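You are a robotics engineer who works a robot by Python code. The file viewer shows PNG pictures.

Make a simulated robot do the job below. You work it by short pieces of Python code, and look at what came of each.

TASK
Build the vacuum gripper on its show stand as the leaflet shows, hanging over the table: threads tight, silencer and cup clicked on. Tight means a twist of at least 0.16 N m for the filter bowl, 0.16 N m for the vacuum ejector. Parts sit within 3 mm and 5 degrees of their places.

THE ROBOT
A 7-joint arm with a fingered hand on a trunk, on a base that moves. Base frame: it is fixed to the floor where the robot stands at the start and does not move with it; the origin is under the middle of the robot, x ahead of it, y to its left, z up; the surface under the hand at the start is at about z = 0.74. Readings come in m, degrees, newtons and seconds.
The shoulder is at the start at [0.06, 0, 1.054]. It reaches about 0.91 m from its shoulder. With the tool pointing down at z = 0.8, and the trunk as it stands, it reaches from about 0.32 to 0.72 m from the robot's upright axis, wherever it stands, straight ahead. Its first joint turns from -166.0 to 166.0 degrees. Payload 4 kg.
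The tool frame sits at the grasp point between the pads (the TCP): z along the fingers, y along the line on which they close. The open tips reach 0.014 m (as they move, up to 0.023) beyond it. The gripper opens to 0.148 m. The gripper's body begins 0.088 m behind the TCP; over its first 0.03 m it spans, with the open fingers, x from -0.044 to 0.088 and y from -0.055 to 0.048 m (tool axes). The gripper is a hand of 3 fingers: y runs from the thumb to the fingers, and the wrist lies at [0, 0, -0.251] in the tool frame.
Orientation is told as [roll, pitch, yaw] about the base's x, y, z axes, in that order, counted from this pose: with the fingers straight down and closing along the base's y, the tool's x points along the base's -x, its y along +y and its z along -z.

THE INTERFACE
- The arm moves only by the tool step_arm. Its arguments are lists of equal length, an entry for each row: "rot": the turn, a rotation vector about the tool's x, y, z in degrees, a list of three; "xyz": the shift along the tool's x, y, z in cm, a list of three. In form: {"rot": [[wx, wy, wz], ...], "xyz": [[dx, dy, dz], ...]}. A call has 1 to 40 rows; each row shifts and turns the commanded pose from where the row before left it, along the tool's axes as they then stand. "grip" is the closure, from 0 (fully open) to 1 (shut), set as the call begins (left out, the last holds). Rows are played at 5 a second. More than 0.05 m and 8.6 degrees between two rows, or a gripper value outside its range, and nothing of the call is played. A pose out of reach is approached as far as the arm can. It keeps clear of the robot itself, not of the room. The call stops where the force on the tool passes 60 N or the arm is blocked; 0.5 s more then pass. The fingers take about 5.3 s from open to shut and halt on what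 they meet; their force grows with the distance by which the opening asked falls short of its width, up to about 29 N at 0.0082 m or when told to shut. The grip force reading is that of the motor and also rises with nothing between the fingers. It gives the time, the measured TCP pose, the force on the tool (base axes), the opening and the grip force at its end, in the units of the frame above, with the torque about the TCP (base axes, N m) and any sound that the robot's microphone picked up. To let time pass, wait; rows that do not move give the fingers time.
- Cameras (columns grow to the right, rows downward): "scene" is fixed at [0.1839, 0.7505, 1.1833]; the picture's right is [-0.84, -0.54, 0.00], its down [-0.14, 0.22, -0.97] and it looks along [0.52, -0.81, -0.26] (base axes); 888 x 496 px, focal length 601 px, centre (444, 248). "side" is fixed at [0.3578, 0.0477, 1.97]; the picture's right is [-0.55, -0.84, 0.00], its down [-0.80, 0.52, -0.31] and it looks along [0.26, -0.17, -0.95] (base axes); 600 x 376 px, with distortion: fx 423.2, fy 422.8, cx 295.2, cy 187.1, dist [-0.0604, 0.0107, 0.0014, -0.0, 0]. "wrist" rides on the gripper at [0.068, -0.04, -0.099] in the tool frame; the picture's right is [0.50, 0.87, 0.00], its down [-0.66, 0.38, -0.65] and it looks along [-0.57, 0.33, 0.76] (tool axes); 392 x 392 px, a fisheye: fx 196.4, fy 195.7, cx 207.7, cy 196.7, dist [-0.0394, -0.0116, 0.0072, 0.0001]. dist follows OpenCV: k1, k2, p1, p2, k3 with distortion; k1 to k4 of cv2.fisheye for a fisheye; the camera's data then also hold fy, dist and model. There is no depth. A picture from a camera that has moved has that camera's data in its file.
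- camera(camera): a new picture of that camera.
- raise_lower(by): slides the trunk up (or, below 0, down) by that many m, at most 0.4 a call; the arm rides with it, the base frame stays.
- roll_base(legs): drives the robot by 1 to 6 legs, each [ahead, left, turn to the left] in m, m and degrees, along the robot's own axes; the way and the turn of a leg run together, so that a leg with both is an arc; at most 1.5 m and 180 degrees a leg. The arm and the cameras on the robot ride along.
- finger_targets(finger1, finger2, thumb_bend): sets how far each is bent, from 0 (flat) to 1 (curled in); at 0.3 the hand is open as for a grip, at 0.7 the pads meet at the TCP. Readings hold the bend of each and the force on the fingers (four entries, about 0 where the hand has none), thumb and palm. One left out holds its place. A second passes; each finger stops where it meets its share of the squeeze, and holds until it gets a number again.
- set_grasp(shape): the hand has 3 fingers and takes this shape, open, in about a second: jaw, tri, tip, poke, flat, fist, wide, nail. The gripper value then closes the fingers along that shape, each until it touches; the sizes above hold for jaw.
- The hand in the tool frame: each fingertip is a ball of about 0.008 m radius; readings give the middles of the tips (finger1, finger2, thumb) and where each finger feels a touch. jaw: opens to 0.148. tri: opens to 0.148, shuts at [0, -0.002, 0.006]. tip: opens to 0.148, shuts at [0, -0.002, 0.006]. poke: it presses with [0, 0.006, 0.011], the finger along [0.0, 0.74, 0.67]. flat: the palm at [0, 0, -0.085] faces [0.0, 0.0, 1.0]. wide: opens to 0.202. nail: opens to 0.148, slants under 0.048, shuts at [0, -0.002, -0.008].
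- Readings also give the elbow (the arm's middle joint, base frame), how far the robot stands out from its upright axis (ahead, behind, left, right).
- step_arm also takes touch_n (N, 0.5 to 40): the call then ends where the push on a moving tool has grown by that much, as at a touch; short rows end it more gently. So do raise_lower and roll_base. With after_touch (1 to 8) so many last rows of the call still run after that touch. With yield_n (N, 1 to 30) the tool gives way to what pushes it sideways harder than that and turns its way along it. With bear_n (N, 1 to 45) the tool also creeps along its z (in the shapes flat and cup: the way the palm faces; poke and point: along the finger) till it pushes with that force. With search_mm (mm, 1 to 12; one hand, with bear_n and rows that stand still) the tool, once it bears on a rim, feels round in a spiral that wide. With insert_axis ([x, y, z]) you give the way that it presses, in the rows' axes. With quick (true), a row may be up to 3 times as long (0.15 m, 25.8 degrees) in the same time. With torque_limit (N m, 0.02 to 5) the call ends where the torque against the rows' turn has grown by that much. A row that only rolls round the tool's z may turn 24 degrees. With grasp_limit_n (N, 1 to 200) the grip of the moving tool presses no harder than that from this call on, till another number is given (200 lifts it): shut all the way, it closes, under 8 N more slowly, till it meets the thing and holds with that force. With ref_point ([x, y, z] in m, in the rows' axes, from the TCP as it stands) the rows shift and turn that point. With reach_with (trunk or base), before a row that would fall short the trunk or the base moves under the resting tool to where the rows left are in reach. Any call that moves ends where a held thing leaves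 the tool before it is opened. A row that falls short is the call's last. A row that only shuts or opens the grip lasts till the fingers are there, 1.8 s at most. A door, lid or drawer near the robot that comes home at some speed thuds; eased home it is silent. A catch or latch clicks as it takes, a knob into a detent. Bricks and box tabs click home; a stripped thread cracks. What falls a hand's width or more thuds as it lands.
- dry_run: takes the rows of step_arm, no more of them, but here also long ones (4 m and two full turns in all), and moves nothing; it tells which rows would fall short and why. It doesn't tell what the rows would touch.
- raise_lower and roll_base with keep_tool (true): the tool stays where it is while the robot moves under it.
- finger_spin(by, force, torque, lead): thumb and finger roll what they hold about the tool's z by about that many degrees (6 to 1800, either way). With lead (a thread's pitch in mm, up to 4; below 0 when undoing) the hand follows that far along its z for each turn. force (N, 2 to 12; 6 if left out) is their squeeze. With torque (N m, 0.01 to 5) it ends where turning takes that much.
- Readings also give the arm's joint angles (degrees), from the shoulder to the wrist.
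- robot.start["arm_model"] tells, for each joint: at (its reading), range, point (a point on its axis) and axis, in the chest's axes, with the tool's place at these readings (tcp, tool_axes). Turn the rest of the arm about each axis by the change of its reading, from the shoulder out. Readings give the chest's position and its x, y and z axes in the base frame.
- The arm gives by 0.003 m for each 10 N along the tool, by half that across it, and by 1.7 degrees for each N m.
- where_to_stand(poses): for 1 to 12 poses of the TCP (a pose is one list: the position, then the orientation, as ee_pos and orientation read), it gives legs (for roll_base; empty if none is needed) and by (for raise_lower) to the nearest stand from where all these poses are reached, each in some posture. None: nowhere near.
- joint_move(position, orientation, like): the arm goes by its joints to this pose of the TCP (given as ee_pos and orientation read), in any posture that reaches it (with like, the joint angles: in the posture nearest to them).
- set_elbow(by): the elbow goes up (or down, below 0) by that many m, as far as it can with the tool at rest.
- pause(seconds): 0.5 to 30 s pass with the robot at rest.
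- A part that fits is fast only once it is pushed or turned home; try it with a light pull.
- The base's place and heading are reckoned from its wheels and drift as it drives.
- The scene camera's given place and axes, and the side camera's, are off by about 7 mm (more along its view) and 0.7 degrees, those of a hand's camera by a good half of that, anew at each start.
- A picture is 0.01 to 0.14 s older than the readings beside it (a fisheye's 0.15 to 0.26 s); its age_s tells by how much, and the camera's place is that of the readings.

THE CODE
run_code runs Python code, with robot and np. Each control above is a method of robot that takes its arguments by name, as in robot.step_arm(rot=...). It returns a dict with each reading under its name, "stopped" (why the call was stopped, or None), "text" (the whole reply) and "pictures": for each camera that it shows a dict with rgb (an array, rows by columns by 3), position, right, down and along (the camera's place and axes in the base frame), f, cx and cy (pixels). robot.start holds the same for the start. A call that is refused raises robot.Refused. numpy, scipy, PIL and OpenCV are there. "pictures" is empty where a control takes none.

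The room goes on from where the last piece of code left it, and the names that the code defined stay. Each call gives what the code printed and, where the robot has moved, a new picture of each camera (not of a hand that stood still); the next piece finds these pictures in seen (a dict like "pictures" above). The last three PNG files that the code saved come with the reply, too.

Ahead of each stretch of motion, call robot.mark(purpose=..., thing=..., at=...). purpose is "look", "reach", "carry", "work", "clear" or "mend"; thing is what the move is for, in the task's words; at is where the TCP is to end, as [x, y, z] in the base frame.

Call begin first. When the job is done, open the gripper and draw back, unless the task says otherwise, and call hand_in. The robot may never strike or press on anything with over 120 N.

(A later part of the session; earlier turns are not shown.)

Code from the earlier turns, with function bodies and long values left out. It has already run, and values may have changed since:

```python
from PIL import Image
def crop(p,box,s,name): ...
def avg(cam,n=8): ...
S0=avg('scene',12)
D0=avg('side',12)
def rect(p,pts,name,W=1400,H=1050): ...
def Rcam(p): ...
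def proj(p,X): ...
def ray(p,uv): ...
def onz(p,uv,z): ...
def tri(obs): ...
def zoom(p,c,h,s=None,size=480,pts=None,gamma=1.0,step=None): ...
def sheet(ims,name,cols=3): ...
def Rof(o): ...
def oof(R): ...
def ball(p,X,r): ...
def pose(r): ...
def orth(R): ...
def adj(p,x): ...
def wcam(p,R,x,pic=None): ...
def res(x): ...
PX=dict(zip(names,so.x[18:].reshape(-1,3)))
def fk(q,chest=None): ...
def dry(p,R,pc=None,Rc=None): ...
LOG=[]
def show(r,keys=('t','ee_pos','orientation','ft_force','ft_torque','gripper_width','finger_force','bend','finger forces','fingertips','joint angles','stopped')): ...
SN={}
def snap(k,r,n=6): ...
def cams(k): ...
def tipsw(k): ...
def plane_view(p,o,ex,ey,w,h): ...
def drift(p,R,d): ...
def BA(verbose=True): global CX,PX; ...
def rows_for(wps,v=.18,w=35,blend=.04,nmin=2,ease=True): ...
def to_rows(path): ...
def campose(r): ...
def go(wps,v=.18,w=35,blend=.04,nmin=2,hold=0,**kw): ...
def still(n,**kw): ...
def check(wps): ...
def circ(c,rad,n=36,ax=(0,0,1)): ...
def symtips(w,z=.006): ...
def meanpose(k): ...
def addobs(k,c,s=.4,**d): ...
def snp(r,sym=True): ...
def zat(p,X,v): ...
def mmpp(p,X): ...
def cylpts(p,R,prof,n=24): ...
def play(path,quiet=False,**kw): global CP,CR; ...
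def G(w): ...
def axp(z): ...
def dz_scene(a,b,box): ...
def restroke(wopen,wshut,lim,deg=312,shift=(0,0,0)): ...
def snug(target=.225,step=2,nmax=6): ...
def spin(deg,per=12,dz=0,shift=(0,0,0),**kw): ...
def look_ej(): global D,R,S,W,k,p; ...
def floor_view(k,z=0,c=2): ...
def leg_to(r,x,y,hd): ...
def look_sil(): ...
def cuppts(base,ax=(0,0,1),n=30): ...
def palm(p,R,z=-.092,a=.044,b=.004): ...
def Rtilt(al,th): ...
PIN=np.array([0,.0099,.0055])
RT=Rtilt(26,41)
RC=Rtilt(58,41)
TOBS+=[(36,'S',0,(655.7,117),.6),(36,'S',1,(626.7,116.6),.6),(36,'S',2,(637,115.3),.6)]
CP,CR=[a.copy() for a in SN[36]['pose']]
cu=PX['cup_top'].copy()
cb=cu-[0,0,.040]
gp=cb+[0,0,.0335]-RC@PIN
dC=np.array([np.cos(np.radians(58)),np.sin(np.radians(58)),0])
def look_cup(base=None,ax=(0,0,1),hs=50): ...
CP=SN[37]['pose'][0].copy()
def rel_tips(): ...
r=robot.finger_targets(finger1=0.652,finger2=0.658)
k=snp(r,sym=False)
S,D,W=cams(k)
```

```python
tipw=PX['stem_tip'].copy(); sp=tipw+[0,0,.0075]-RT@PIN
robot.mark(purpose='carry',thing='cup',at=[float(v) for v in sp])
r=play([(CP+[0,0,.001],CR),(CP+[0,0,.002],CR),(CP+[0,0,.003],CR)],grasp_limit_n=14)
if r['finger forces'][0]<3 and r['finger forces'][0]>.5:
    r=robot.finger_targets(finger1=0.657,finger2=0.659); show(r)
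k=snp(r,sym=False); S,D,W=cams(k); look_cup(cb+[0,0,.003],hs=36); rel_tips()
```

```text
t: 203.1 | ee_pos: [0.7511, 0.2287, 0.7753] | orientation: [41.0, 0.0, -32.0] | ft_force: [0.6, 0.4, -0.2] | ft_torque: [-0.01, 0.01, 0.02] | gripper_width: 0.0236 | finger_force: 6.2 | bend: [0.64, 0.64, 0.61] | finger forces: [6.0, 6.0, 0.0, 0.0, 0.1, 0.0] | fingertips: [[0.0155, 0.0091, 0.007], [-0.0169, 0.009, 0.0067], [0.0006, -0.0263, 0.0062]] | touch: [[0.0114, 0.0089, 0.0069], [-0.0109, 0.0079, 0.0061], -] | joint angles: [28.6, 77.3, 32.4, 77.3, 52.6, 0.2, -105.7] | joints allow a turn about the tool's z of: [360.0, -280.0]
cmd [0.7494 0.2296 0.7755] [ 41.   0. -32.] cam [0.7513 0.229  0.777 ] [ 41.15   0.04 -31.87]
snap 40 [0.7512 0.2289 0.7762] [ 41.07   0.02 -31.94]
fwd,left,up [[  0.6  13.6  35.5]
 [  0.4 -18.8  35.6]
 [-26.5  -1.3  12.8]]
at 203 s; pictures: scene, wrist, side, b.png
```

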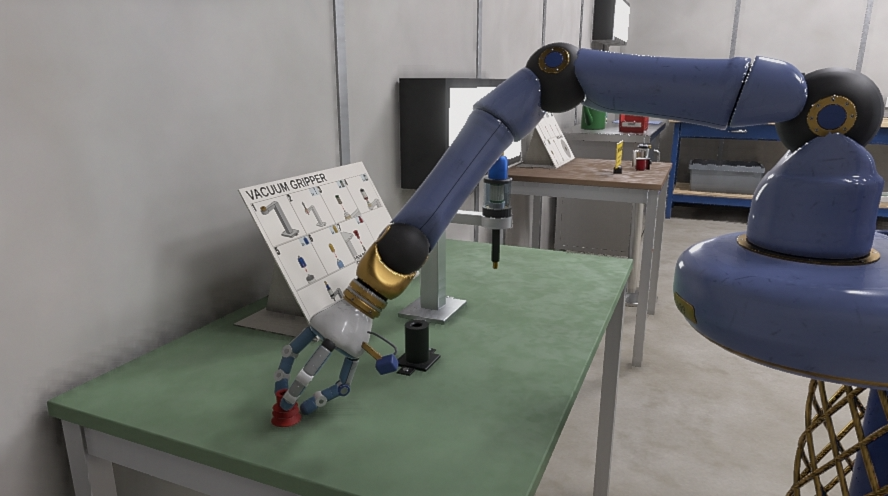

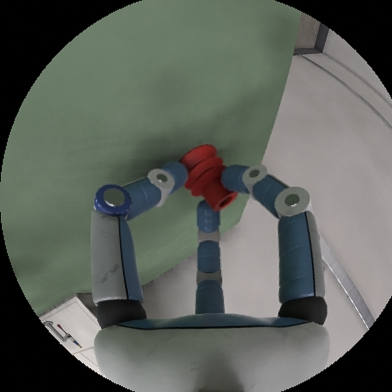

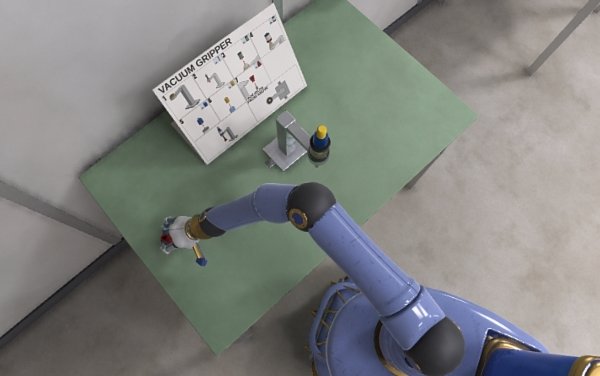

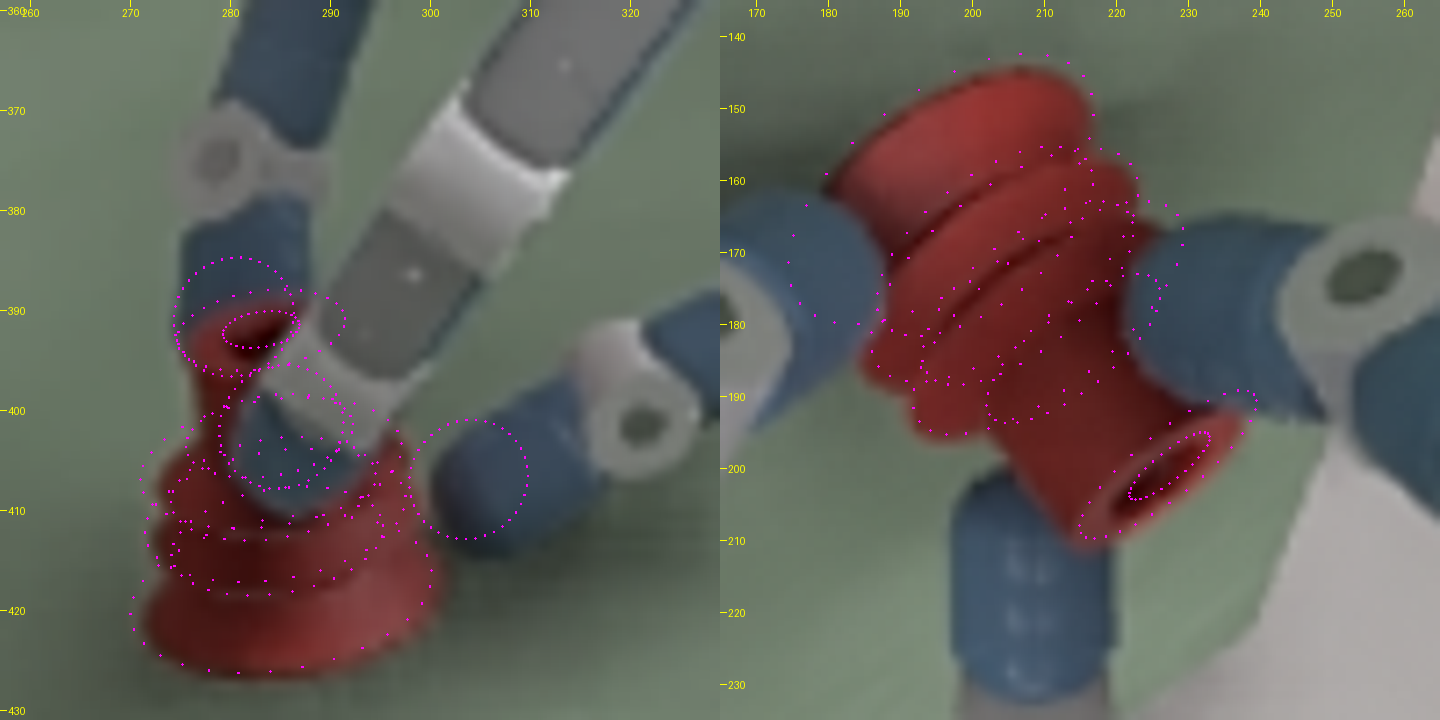

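```python
CP=SN[40]['pose'][0].copy(); PIN=np.array([0,.0085,.0062]); sp=tipw+[0,0,.0075]-RT@PIN
dT=np.array([np.cos(np.radians(26)),np.sin(np.radians(26)),0]); und=sp-[0,0,.027]
wps=[(CP+[-.012,-.015,.055],RC),([.615,.03,.85],Rtilt(44,41)),(und-dT*.07+[0,.0,.002],RT),(und,RT)]
rot,xyz=to_rows(rows_for(wps,v=.13,blend=.02)); d=robot.dry_run(rot=rot,xyz=xyz)['text']; print(len(rot),d)
if d.startswith('every'):
    r=go(wps,v=.13,blend=.02,hold=2)
k=snp(r,sym=False); S,D,W=cams(k); p,R=SN[k]['pose']
def look_und():
    base=p+R@PIN-[0,0,.0325]
    allp=np.vstack([cuppts(base),circ(tipw,.0045,16),circ(tipw+[0,0,.015],.007,16)])
    sheet([zoom(S,proj(S,tipw-[0,0,.015])[0],25,pts=proj(S,allp),size=720,gamma=.8),zoom(W,(218,190),50,pts=proj(W,allp),size=720,gamma=.8),zoom(S,proj(S,tipw+[-.04,0,.04])[0],60,size=720),zoom(W,(232,208),22,size=720,gamma=.7)],'b.png',2)
look_und()
```

```text
27 every row is in reach
fingertips at the last pose, as now bent (base frame): [[0.671, -0.216, 0.827], [0.686, -0.246, 0.827], [0.654, -0.242, 0.805]]
t: 209.1 | ee_pos: [0.6687, -0.2358, 0.8257] | orientation: [41.2, -0.2, -63.9] | ft_force: [-0.3, 0.3, -0.5] | mean force: [0.34, -0.14, -0.04] | ft_torque: [0.0, -0.03, -0.01] | gripper_width: 0.0236 | finger_force: 6.5 | bend: [0.64, 0.64, 0.61] | finger forces: [6.0, 5.9, 0.1, 0.0, 0.0, 0.1] | fingertips: [[0.0155, 0.0091, 0.007], [-0.0161, 0.008, 0.0069], [0.0006, -0.0263, 0.0062]] | touch: [[0.0108, 0.0088, 0.0072], [-0.0112, 0.0082, 0.0065], -] | joint angles: [102.2, 68.9, 47.8, 118.5, 20.8, -10.4, -98.5] | joints allow a turn about the tool's z of: [350.0, -250.0]
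cmd [ 0.6687 -0.2354  0.8269] [ 41.   0. -64.] cam [ 0.6701 -0.2364  0.8262] [ 41.18  -0.23 -63.99]
snap 41 [ 0.6694 -0.2361  0.826 ] [ 41.19  -0.22 -63.94]
at 209 s; pictures: scene, wrist, side, b.png
```

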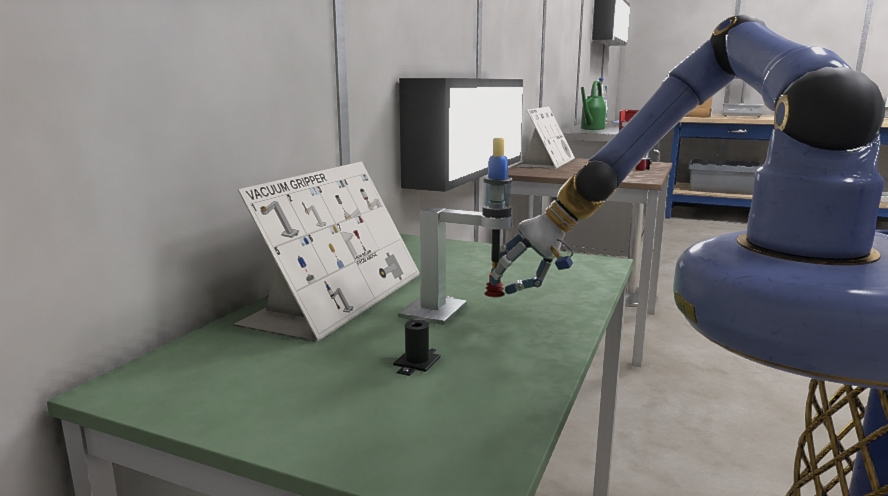

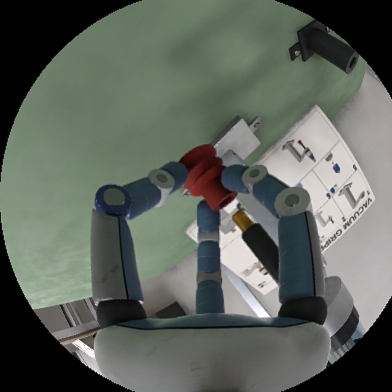

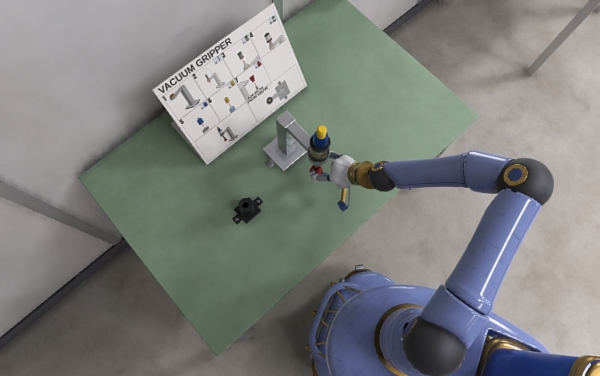

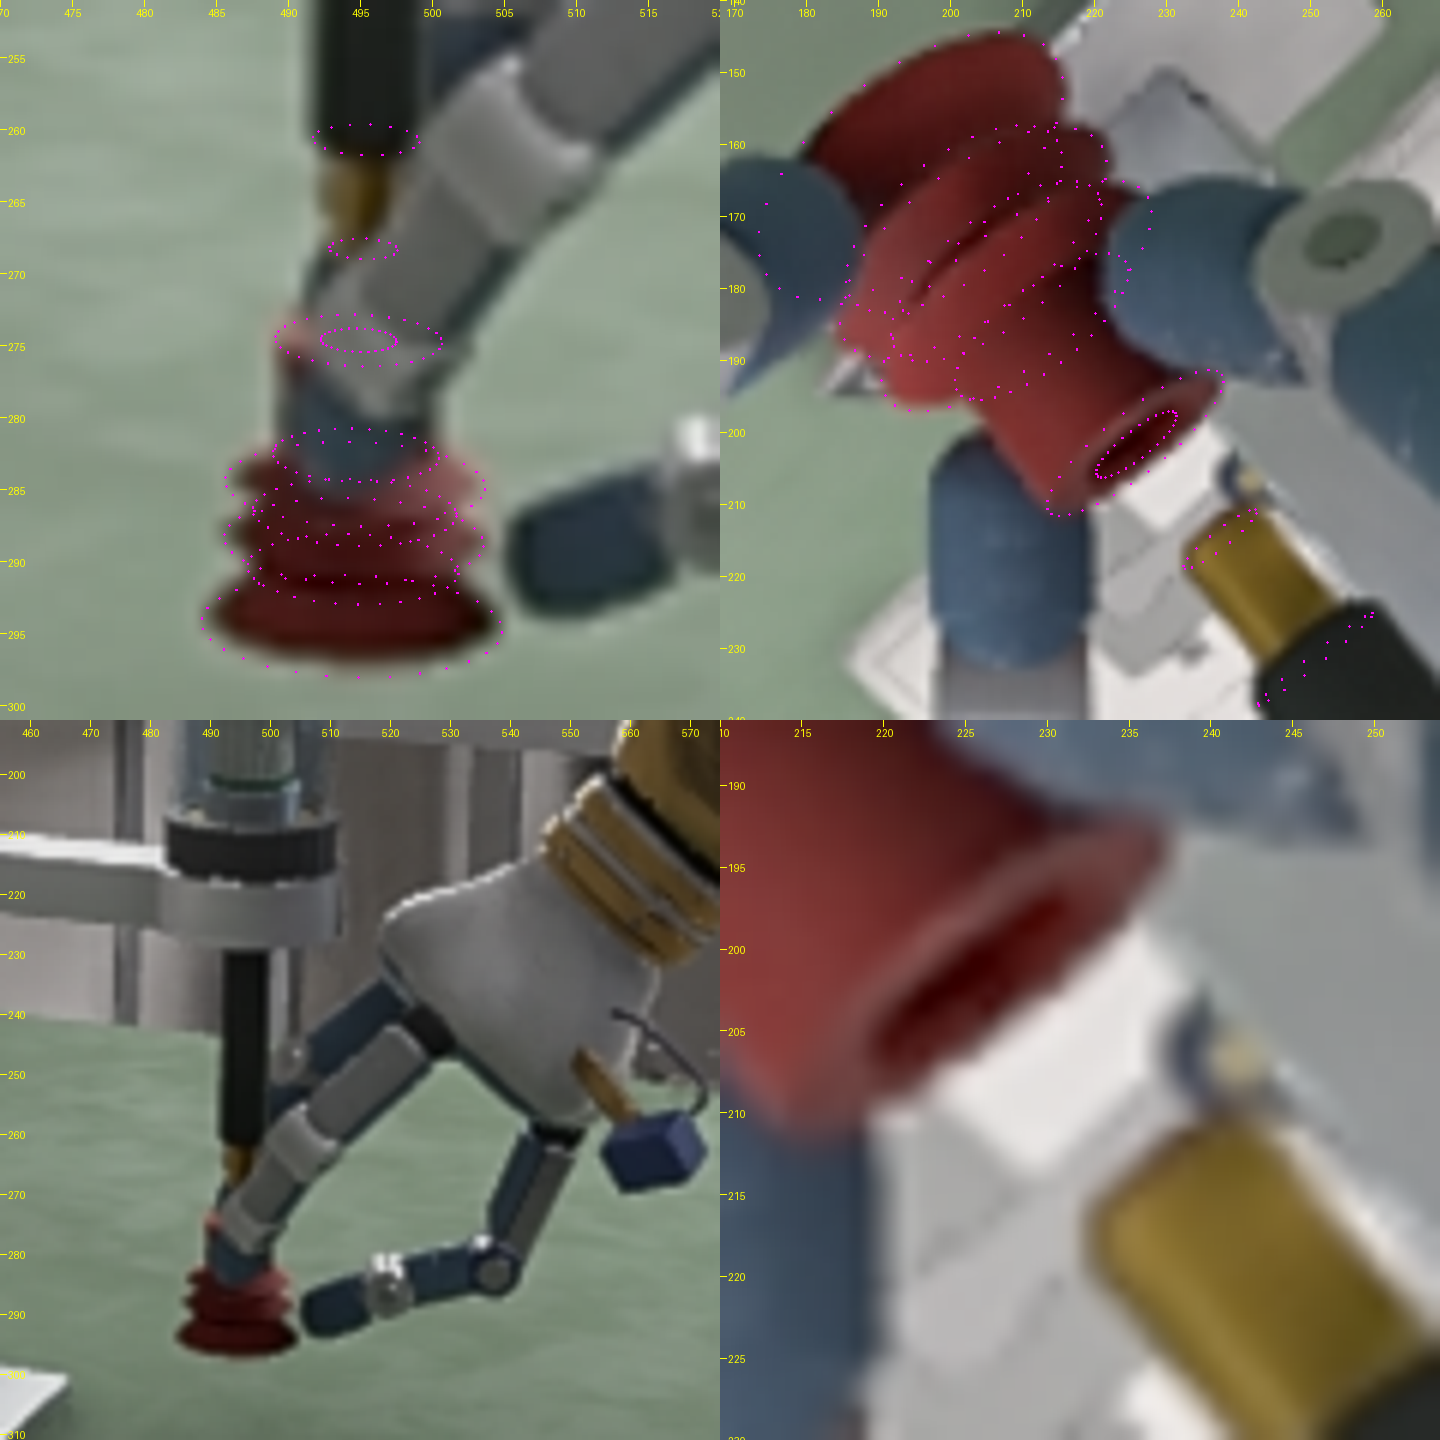

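```python
a,_=tri([(S,np.array((494.9,274.2))),(W,np.array((225.6,201.7)))]); b_,_=tri([(S,np.array((495.2,268.3))),(W,np.array((237.2,213.8)))])
print(a,b_,b_-a)
dd=np.clip((b_-a)[:2],-.0012,.0012); CP=SN[41]['pose'][0].copy(); q=CP+np.r_[dd,0]
robot.mark(purpose='work',thing='cup',at=[float(v) for v in q+[0,0,.026]])
r=go([(q+[0,0,.006],RT),(q+[0,0,.029],RT)],v=.011,blend=.002,touch_n=8)
k=snp(r,sym=False); S,D,W=cams(k); p,R=SN[k]['pose']; look_und()
```

```text
[ 0.67892122 -0.23171429  0.83465718] [ 0.67804583 -0.23053048  0.84698788] [-0.00087539  0.00118381  0.0123307 ]
t: 212.7 | ee_pos: [0.6688, -0.235, 0.8551] | orientation: [41.1, -0.2, -63.8] | ft_force: [0.3, 0.4, -5.6] | ft_torque: [0.05, 0.06, 0.01] | gripper_width: 0.0229 | finger_force: 5.2 | bend: [0.64, 0.64, 0.61] | finger forces: [5.3, 5.7, 0.0, 0.0, 0.0, 0.1] | fingertips: [[0.017, 0.0081, 0.0067], [-0.0165, 0.0074, 0.0074], [0.0006, -0.0263, 0.0062]] | touch: [[0.0111, 0.0081, 0.0062], [-0.011, 0.0068, 0.0058], -] | joint angles: [102.3, 63.6, 48.9, 120.7, 22.5, -8.8, -96.3] | joints allow a turn about the tool's z of: [350.0, -190.0] | heard: snap
cmd [ 0.6685 -0.2349  0.855 ] [ 41.   0. -64.] cam [ 0.6671 -0.2338  0.8565] [ 41.14  -0.09 -63.92]
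snap 42 [ 0.6679 -0.2344  0.8558] [ 41.12  -0.14 -63.86]
at 213 s; pictures: scene, wrist, side, b.png
```

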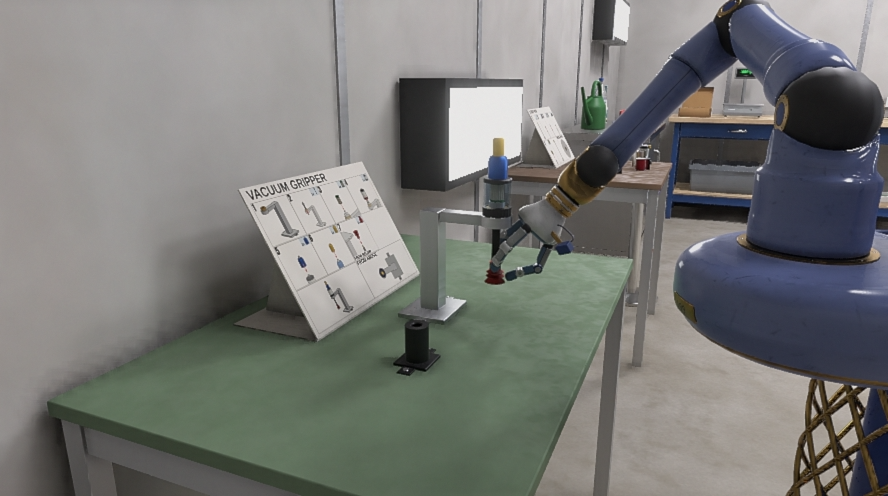

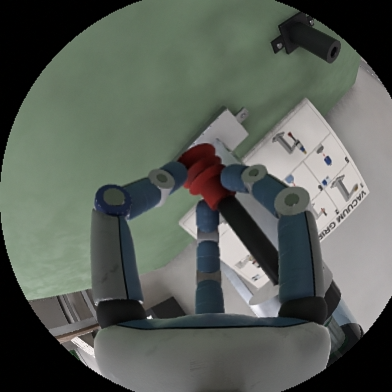

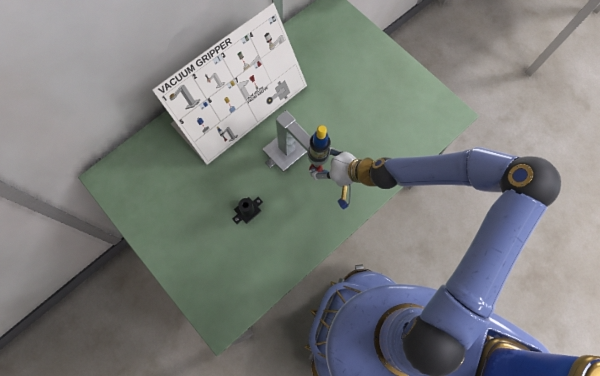

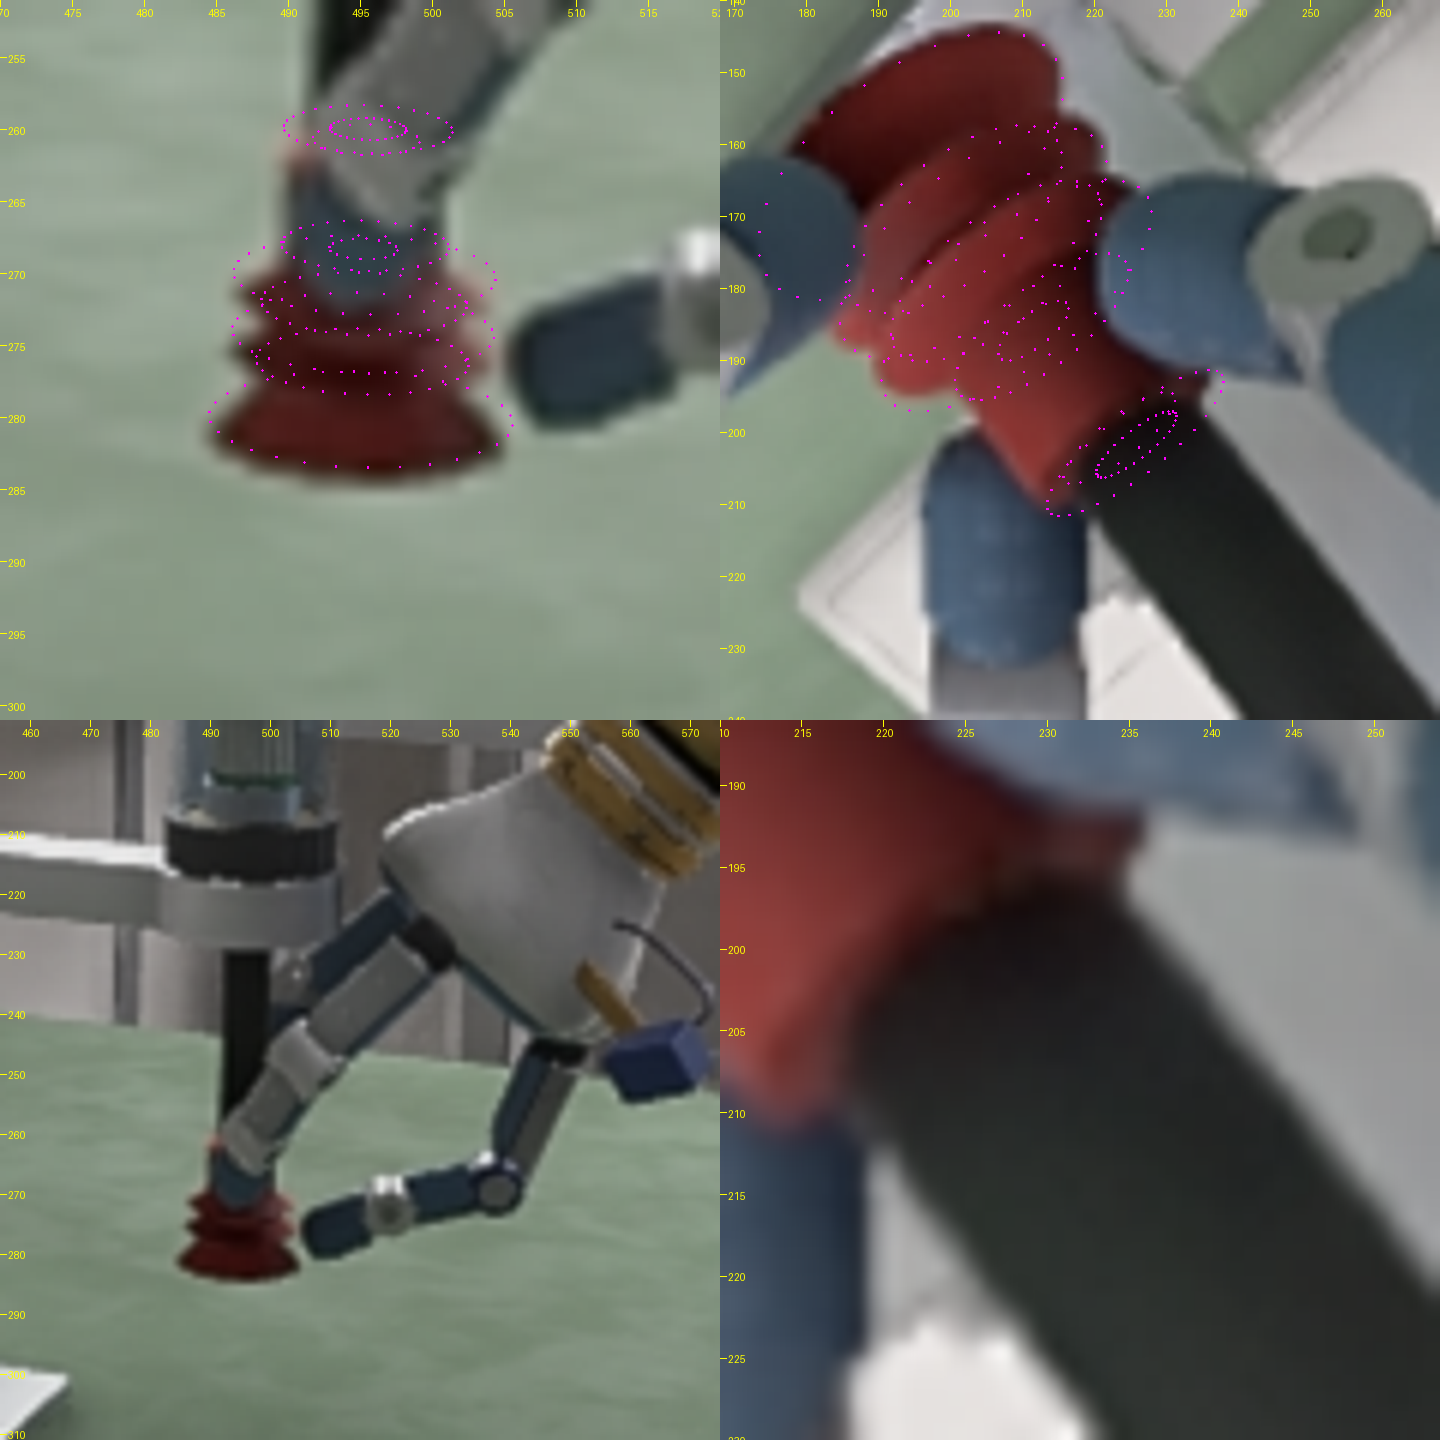

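```python
q=CP.copy()
r=play([(q-[0,0,d],CR) for d in (.001,.002,.003,.003,.003)])
if r['mean force'][2]<1.2:
    r=play([(q-[0,0,d],CR) for d in (.004,.004,.004)])
k=snp(r,sym=False); S,D,W=cams(k); p,R=SN[k]['pose']; look_und()
```

```text
t: 213.7 | ee_pos: [0.667, -0.234, 0.8535] | orientation: [41.4, -0.3, -63.9] | ft_force: [0.0, 1.0, -0.3] | mean force: [-0.16, -0.07, -0.28] | ft_torque: [0.02, 0.02, -0.02] | gripper_width: 0.0227 | finger_force: 6.3 | bend: [0.64, 0.64, 0.61] | finger forces: [6.0, 6.3, 0.0, 0.1, 0.0, 0.0] | fingertips: [[0.0154, 0.0076, 0.0074], [-0.0162, 0.0082, 0.007], [0.0006, -0.0263, 0.0062]] | touch: [[0.0107, 0.0087, 0.0072], [-0.0116, 0.0072, 0.0063], -] | joint angles: [102.4, 64.1, 48.9, 120.7, 22.1, -9.1, -96.3] | joints allow a turn about the tool's z of: [350.0, -190.0]
cmd [ 0.6685 -0.2349  0.852 ] [ 41.   0. -64.] cam [ 0.6679 -0.2335  0.8551] [ 41.19  -0.02 -63.88]
t: 214.4 | ee_pos: [0.6666, -0.2337, 0.8522] | orientation: [41.4, -0.3, -63.9] | ft_force: [0.0, -1.0, 1.3] | mean force: [0.33, -0.48, 1.9] | ft_torque: [0.0, -0.02, -0.01] | gripper_width: 0.0232 | finger_force: 6.4 | bend: [0.64, 0.64, 0.61] | finger forces: [6.3, 6.7, 0.1, 0.0, 0.0, 0.0] | fingertips: [[0.0158, 0.009, 0.0075], [-0.0162, 0.0082, 0.007], [0.0006, -0.0263, 0.0062]] | touch: [[0.0113, 0.0086, 0.0069], [-0.0105, 0.0075, 0.0062], -] | joint angles: [102.5, 64.3, 48.9, 120.6, 22.0, -9.1, -96.4] | joints allow a turn about the tool's z of: [350.0, -190.0]
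cmd [ 0.6685 -0.2349  0.851 ] [ 41.   0. -64.] cam [ 0.6681 -0.2347  0.8527] [ 41.28  -0.09 -63.93]
snap 43 [ 0.6673 -0.2342  0.8524] [ 41.34  -0.19 -63.92]
at 214 s; pictures: scene, wrist, side, b.png
```

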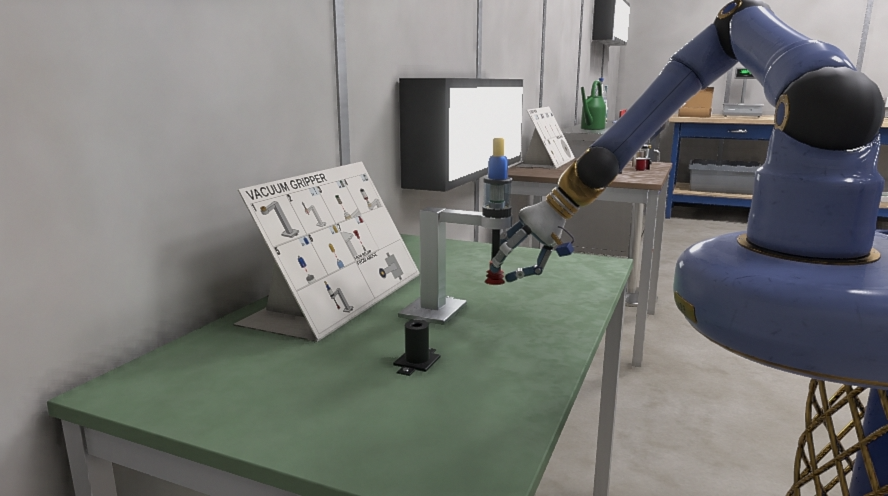

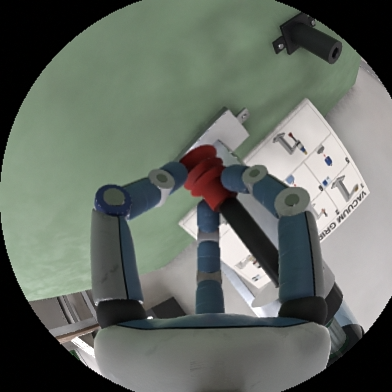

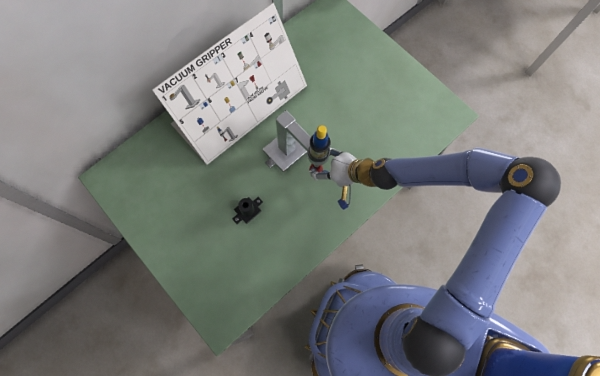

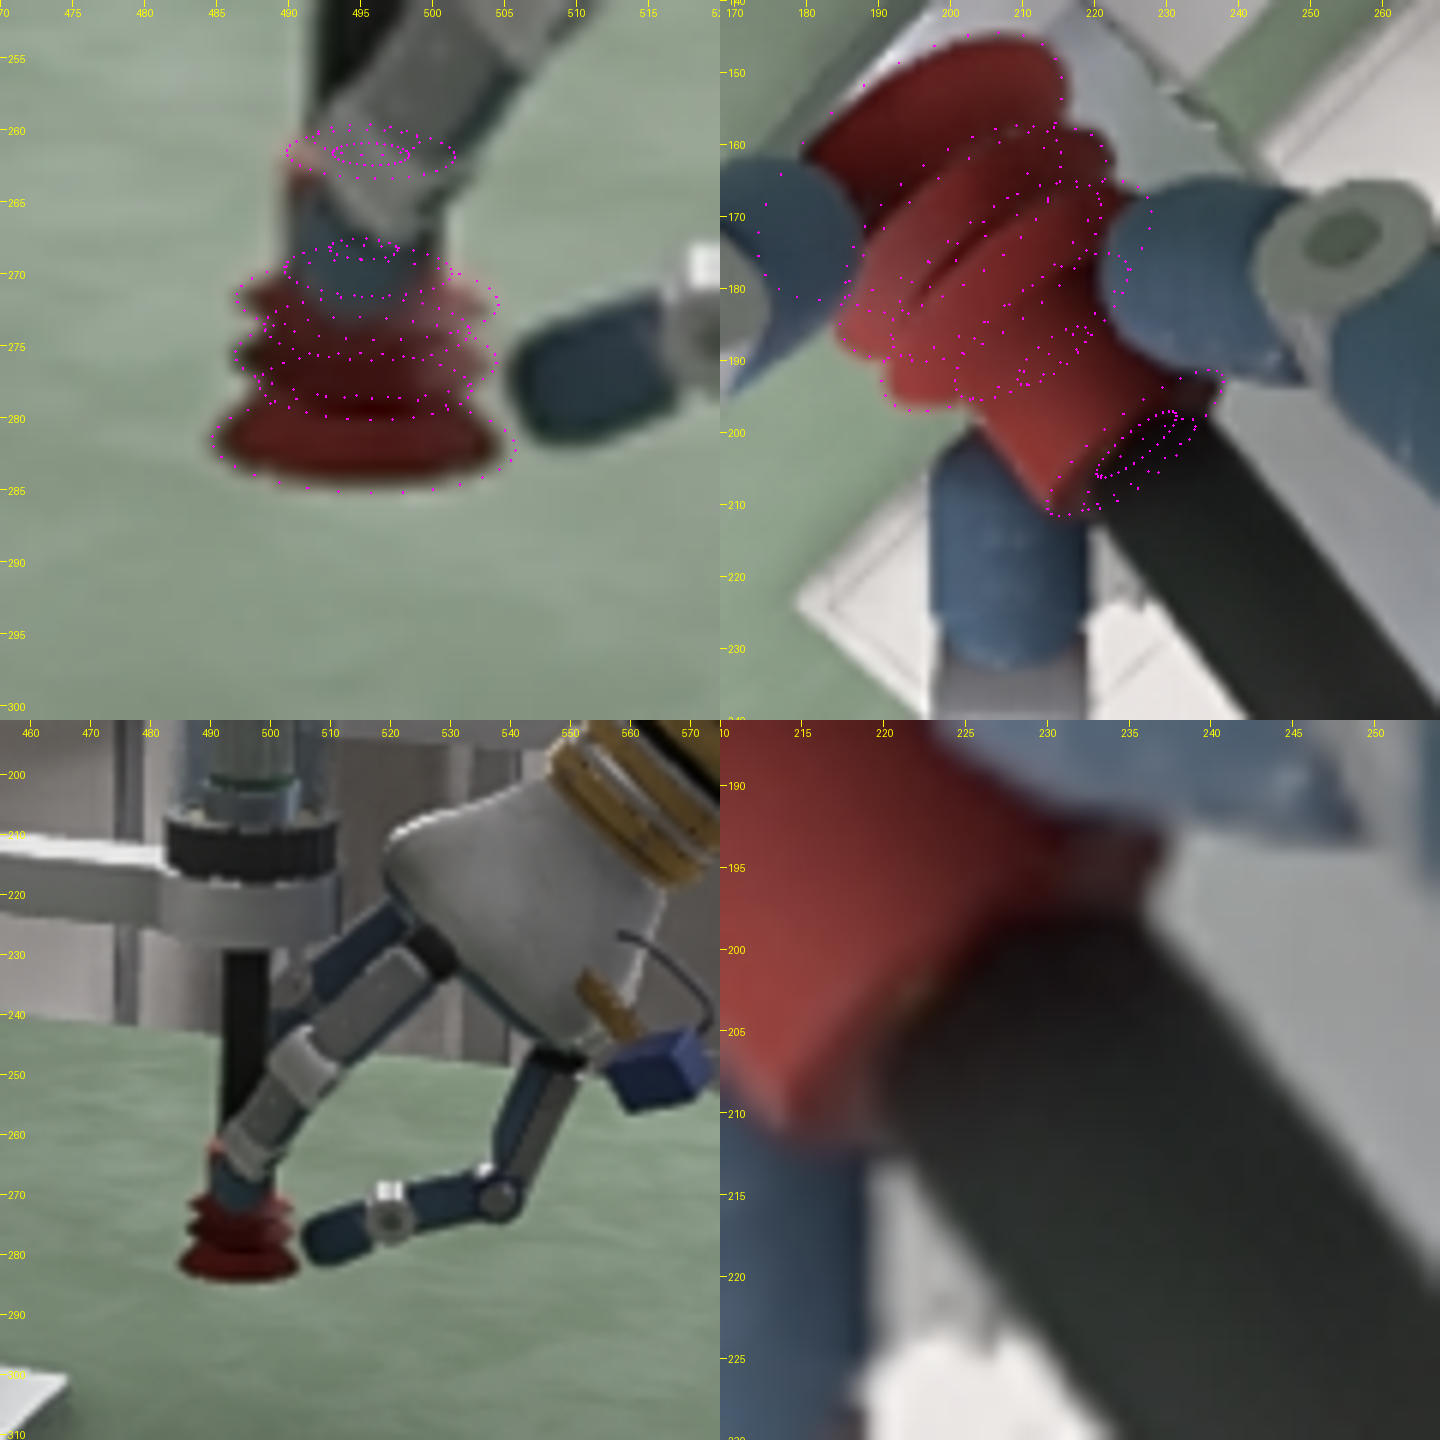

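```python
end=CP-dT*.12+[0,0,.06]
robot.mark(purpose='clear',thing='cup',at=[float(v) for v in end])
r=still(1,grip=G(.044))
r=go([(CP-dT*.055+[0,0,.01],RT),(end,RT)],v=.07,blend=.02,grip=0.0,grasp_limit_n=200,hold=5)
k=snp(r); S,D,W=cams(k)
crop(S,(440,125,560,325),6,'a.png'); crop(W,(60,40,392,372),3,'b.png')
Image.fromarray(np.vstack([np.clip(abs(S['rgb']-S0['rgb'])*3,0,255)[:,:600],np.clip(abs(D['rgb']-D0['rgb'])*3,0,255)]).astype(np.uint8)).save('c.png')
print([ (q['t'],l) for q in LOG for l in q['text'].split('\n') if 'heard' in l])
```

```text
t: 215.8 | ee_pos: [0.6668, -0.2335, 0.8517] | orientation: [41.3, -0.3, -63.9] | ft_force: [0.1, 0.0, 0.1] | mean force: [0.0, -0.16, 0.77] | ft_torque: [-0.01, -0.03, 0.0] | gripper_width: 0.0432 | finger_force: 0.1 | bend: [0.58, 0.58, 0.59] | finger forces: [0.0, 0.0, 0.1, 0.0, 0.0, 0.1] | fingertips: [[0.026, 0.0153, 0.006], [-0.0263, 0.0143, 0.006], [0.0002, -0.0295, 0.0063]] | joint angles: [102.4, 64.3, 48.8, 120.6, 22.0, -9.2, -96.4] | joints allow a turn about the tool's z of: [350.0, -190.0]
cmd [ 0.6685 -0.2349  0.851 ] [ 41.   0. -64.] cam [ 0.6682 -0.2345  0.8522] [ 41.23  -0.09 -63.92]
t: 219.3 | ee_pos: [0.5596, -0.2868, 0.9124] | orientation: [41.4, -0.3, -63.9] | ft_force: [-0.9, -0.5, 0.1] | mean force: [-0.02, -0.23, -0.1] | ft_torque: [-0.04, 0.0, -0.03] | gripper_width: 0.1462 | finger_force: 0.1 | bend: [0.3, 0.3, 0.31] | finger forces: [0.0, 0.0, 0.1, 0.1, 0.0, 0.0] | fingertips: [[0.0718, 0.0409, 0.0059], [-0.0711, 0.0411, 0.0062], [0.0001, -0.0818, 0.0058]] | joint angles: [126.8, 52.1, 55.2, 134.9, 15.5, 0.8, -96.5] | joints allow a turn about the tool's z of: [330.0, -250.0]
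cmd [ 0.5607 -0.2875  0.911 ] [ 41.   0. -64.] cam [ 0.5608 -0.2856  0.9139] [ 41.24  -0.14 -63.88]
snap 44 [ 0.5602 -0.2862  0.9131] [ 41.32  -0.22 -63.89]
[(187.2, 'heard: snap'), (212.7, 'heard: snap')]
at 219 s; pictures: scene, wrist, side, a.png, b.png, c.png
```

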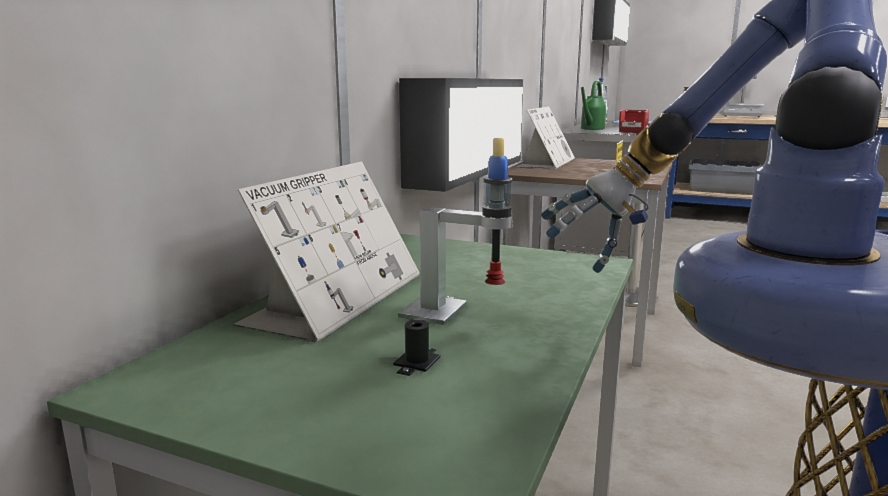

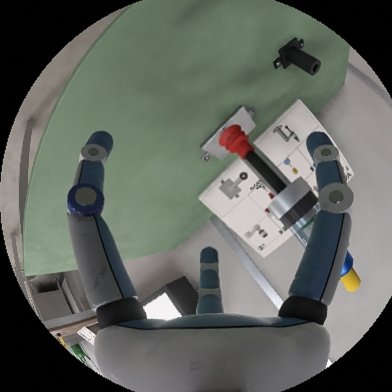

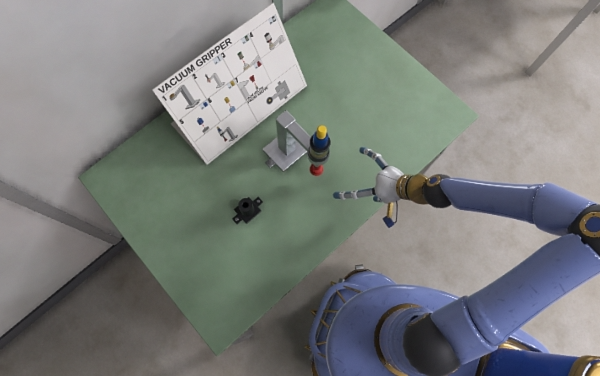

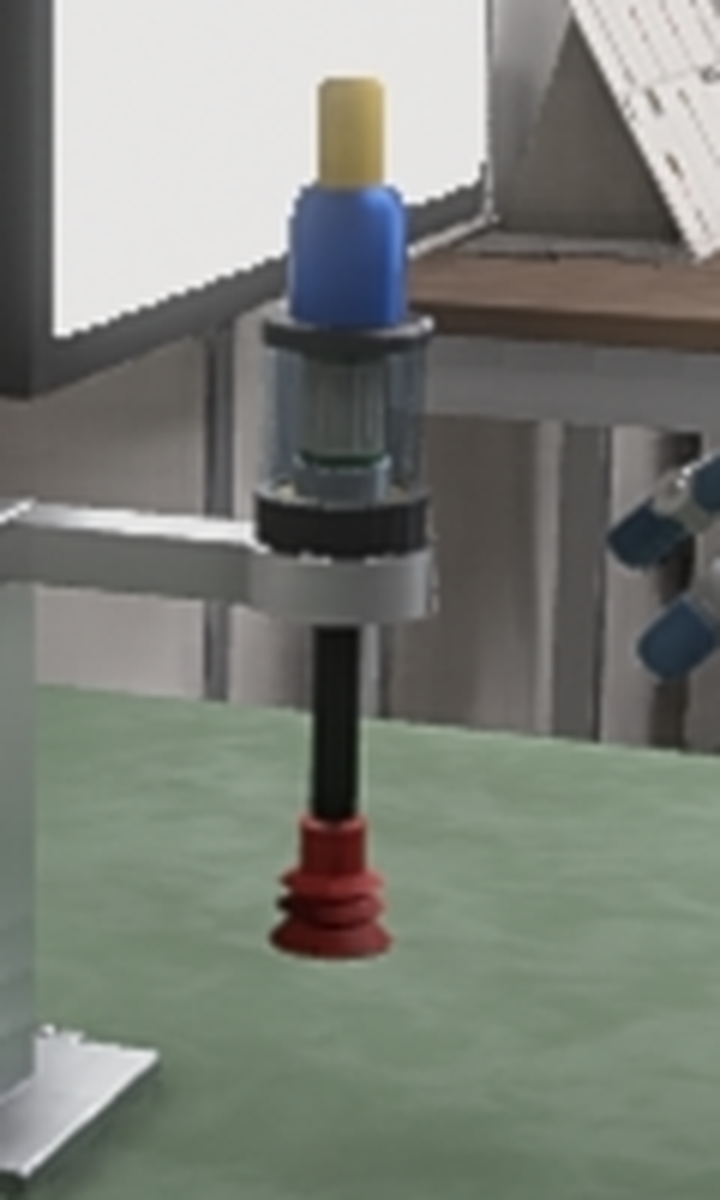

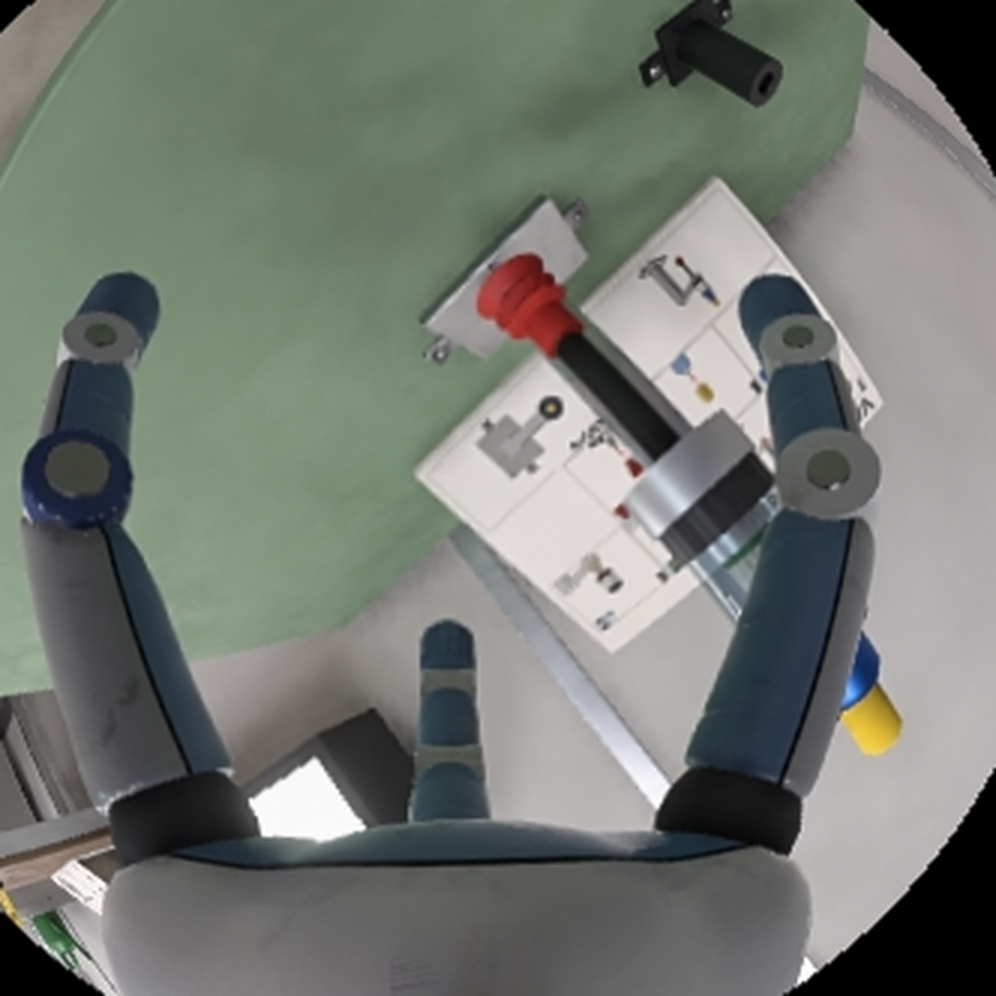

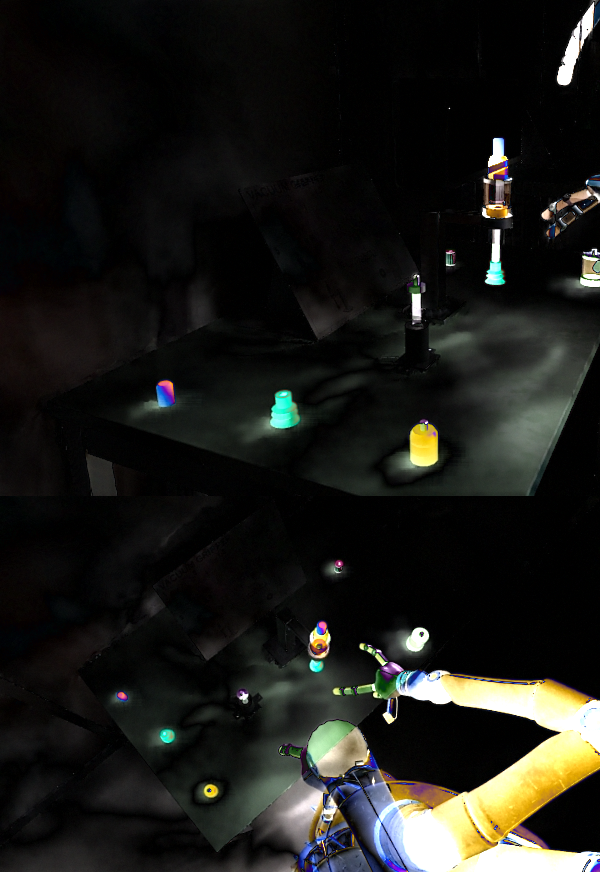

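Request:
hand_in()

```text
Handed in.
```

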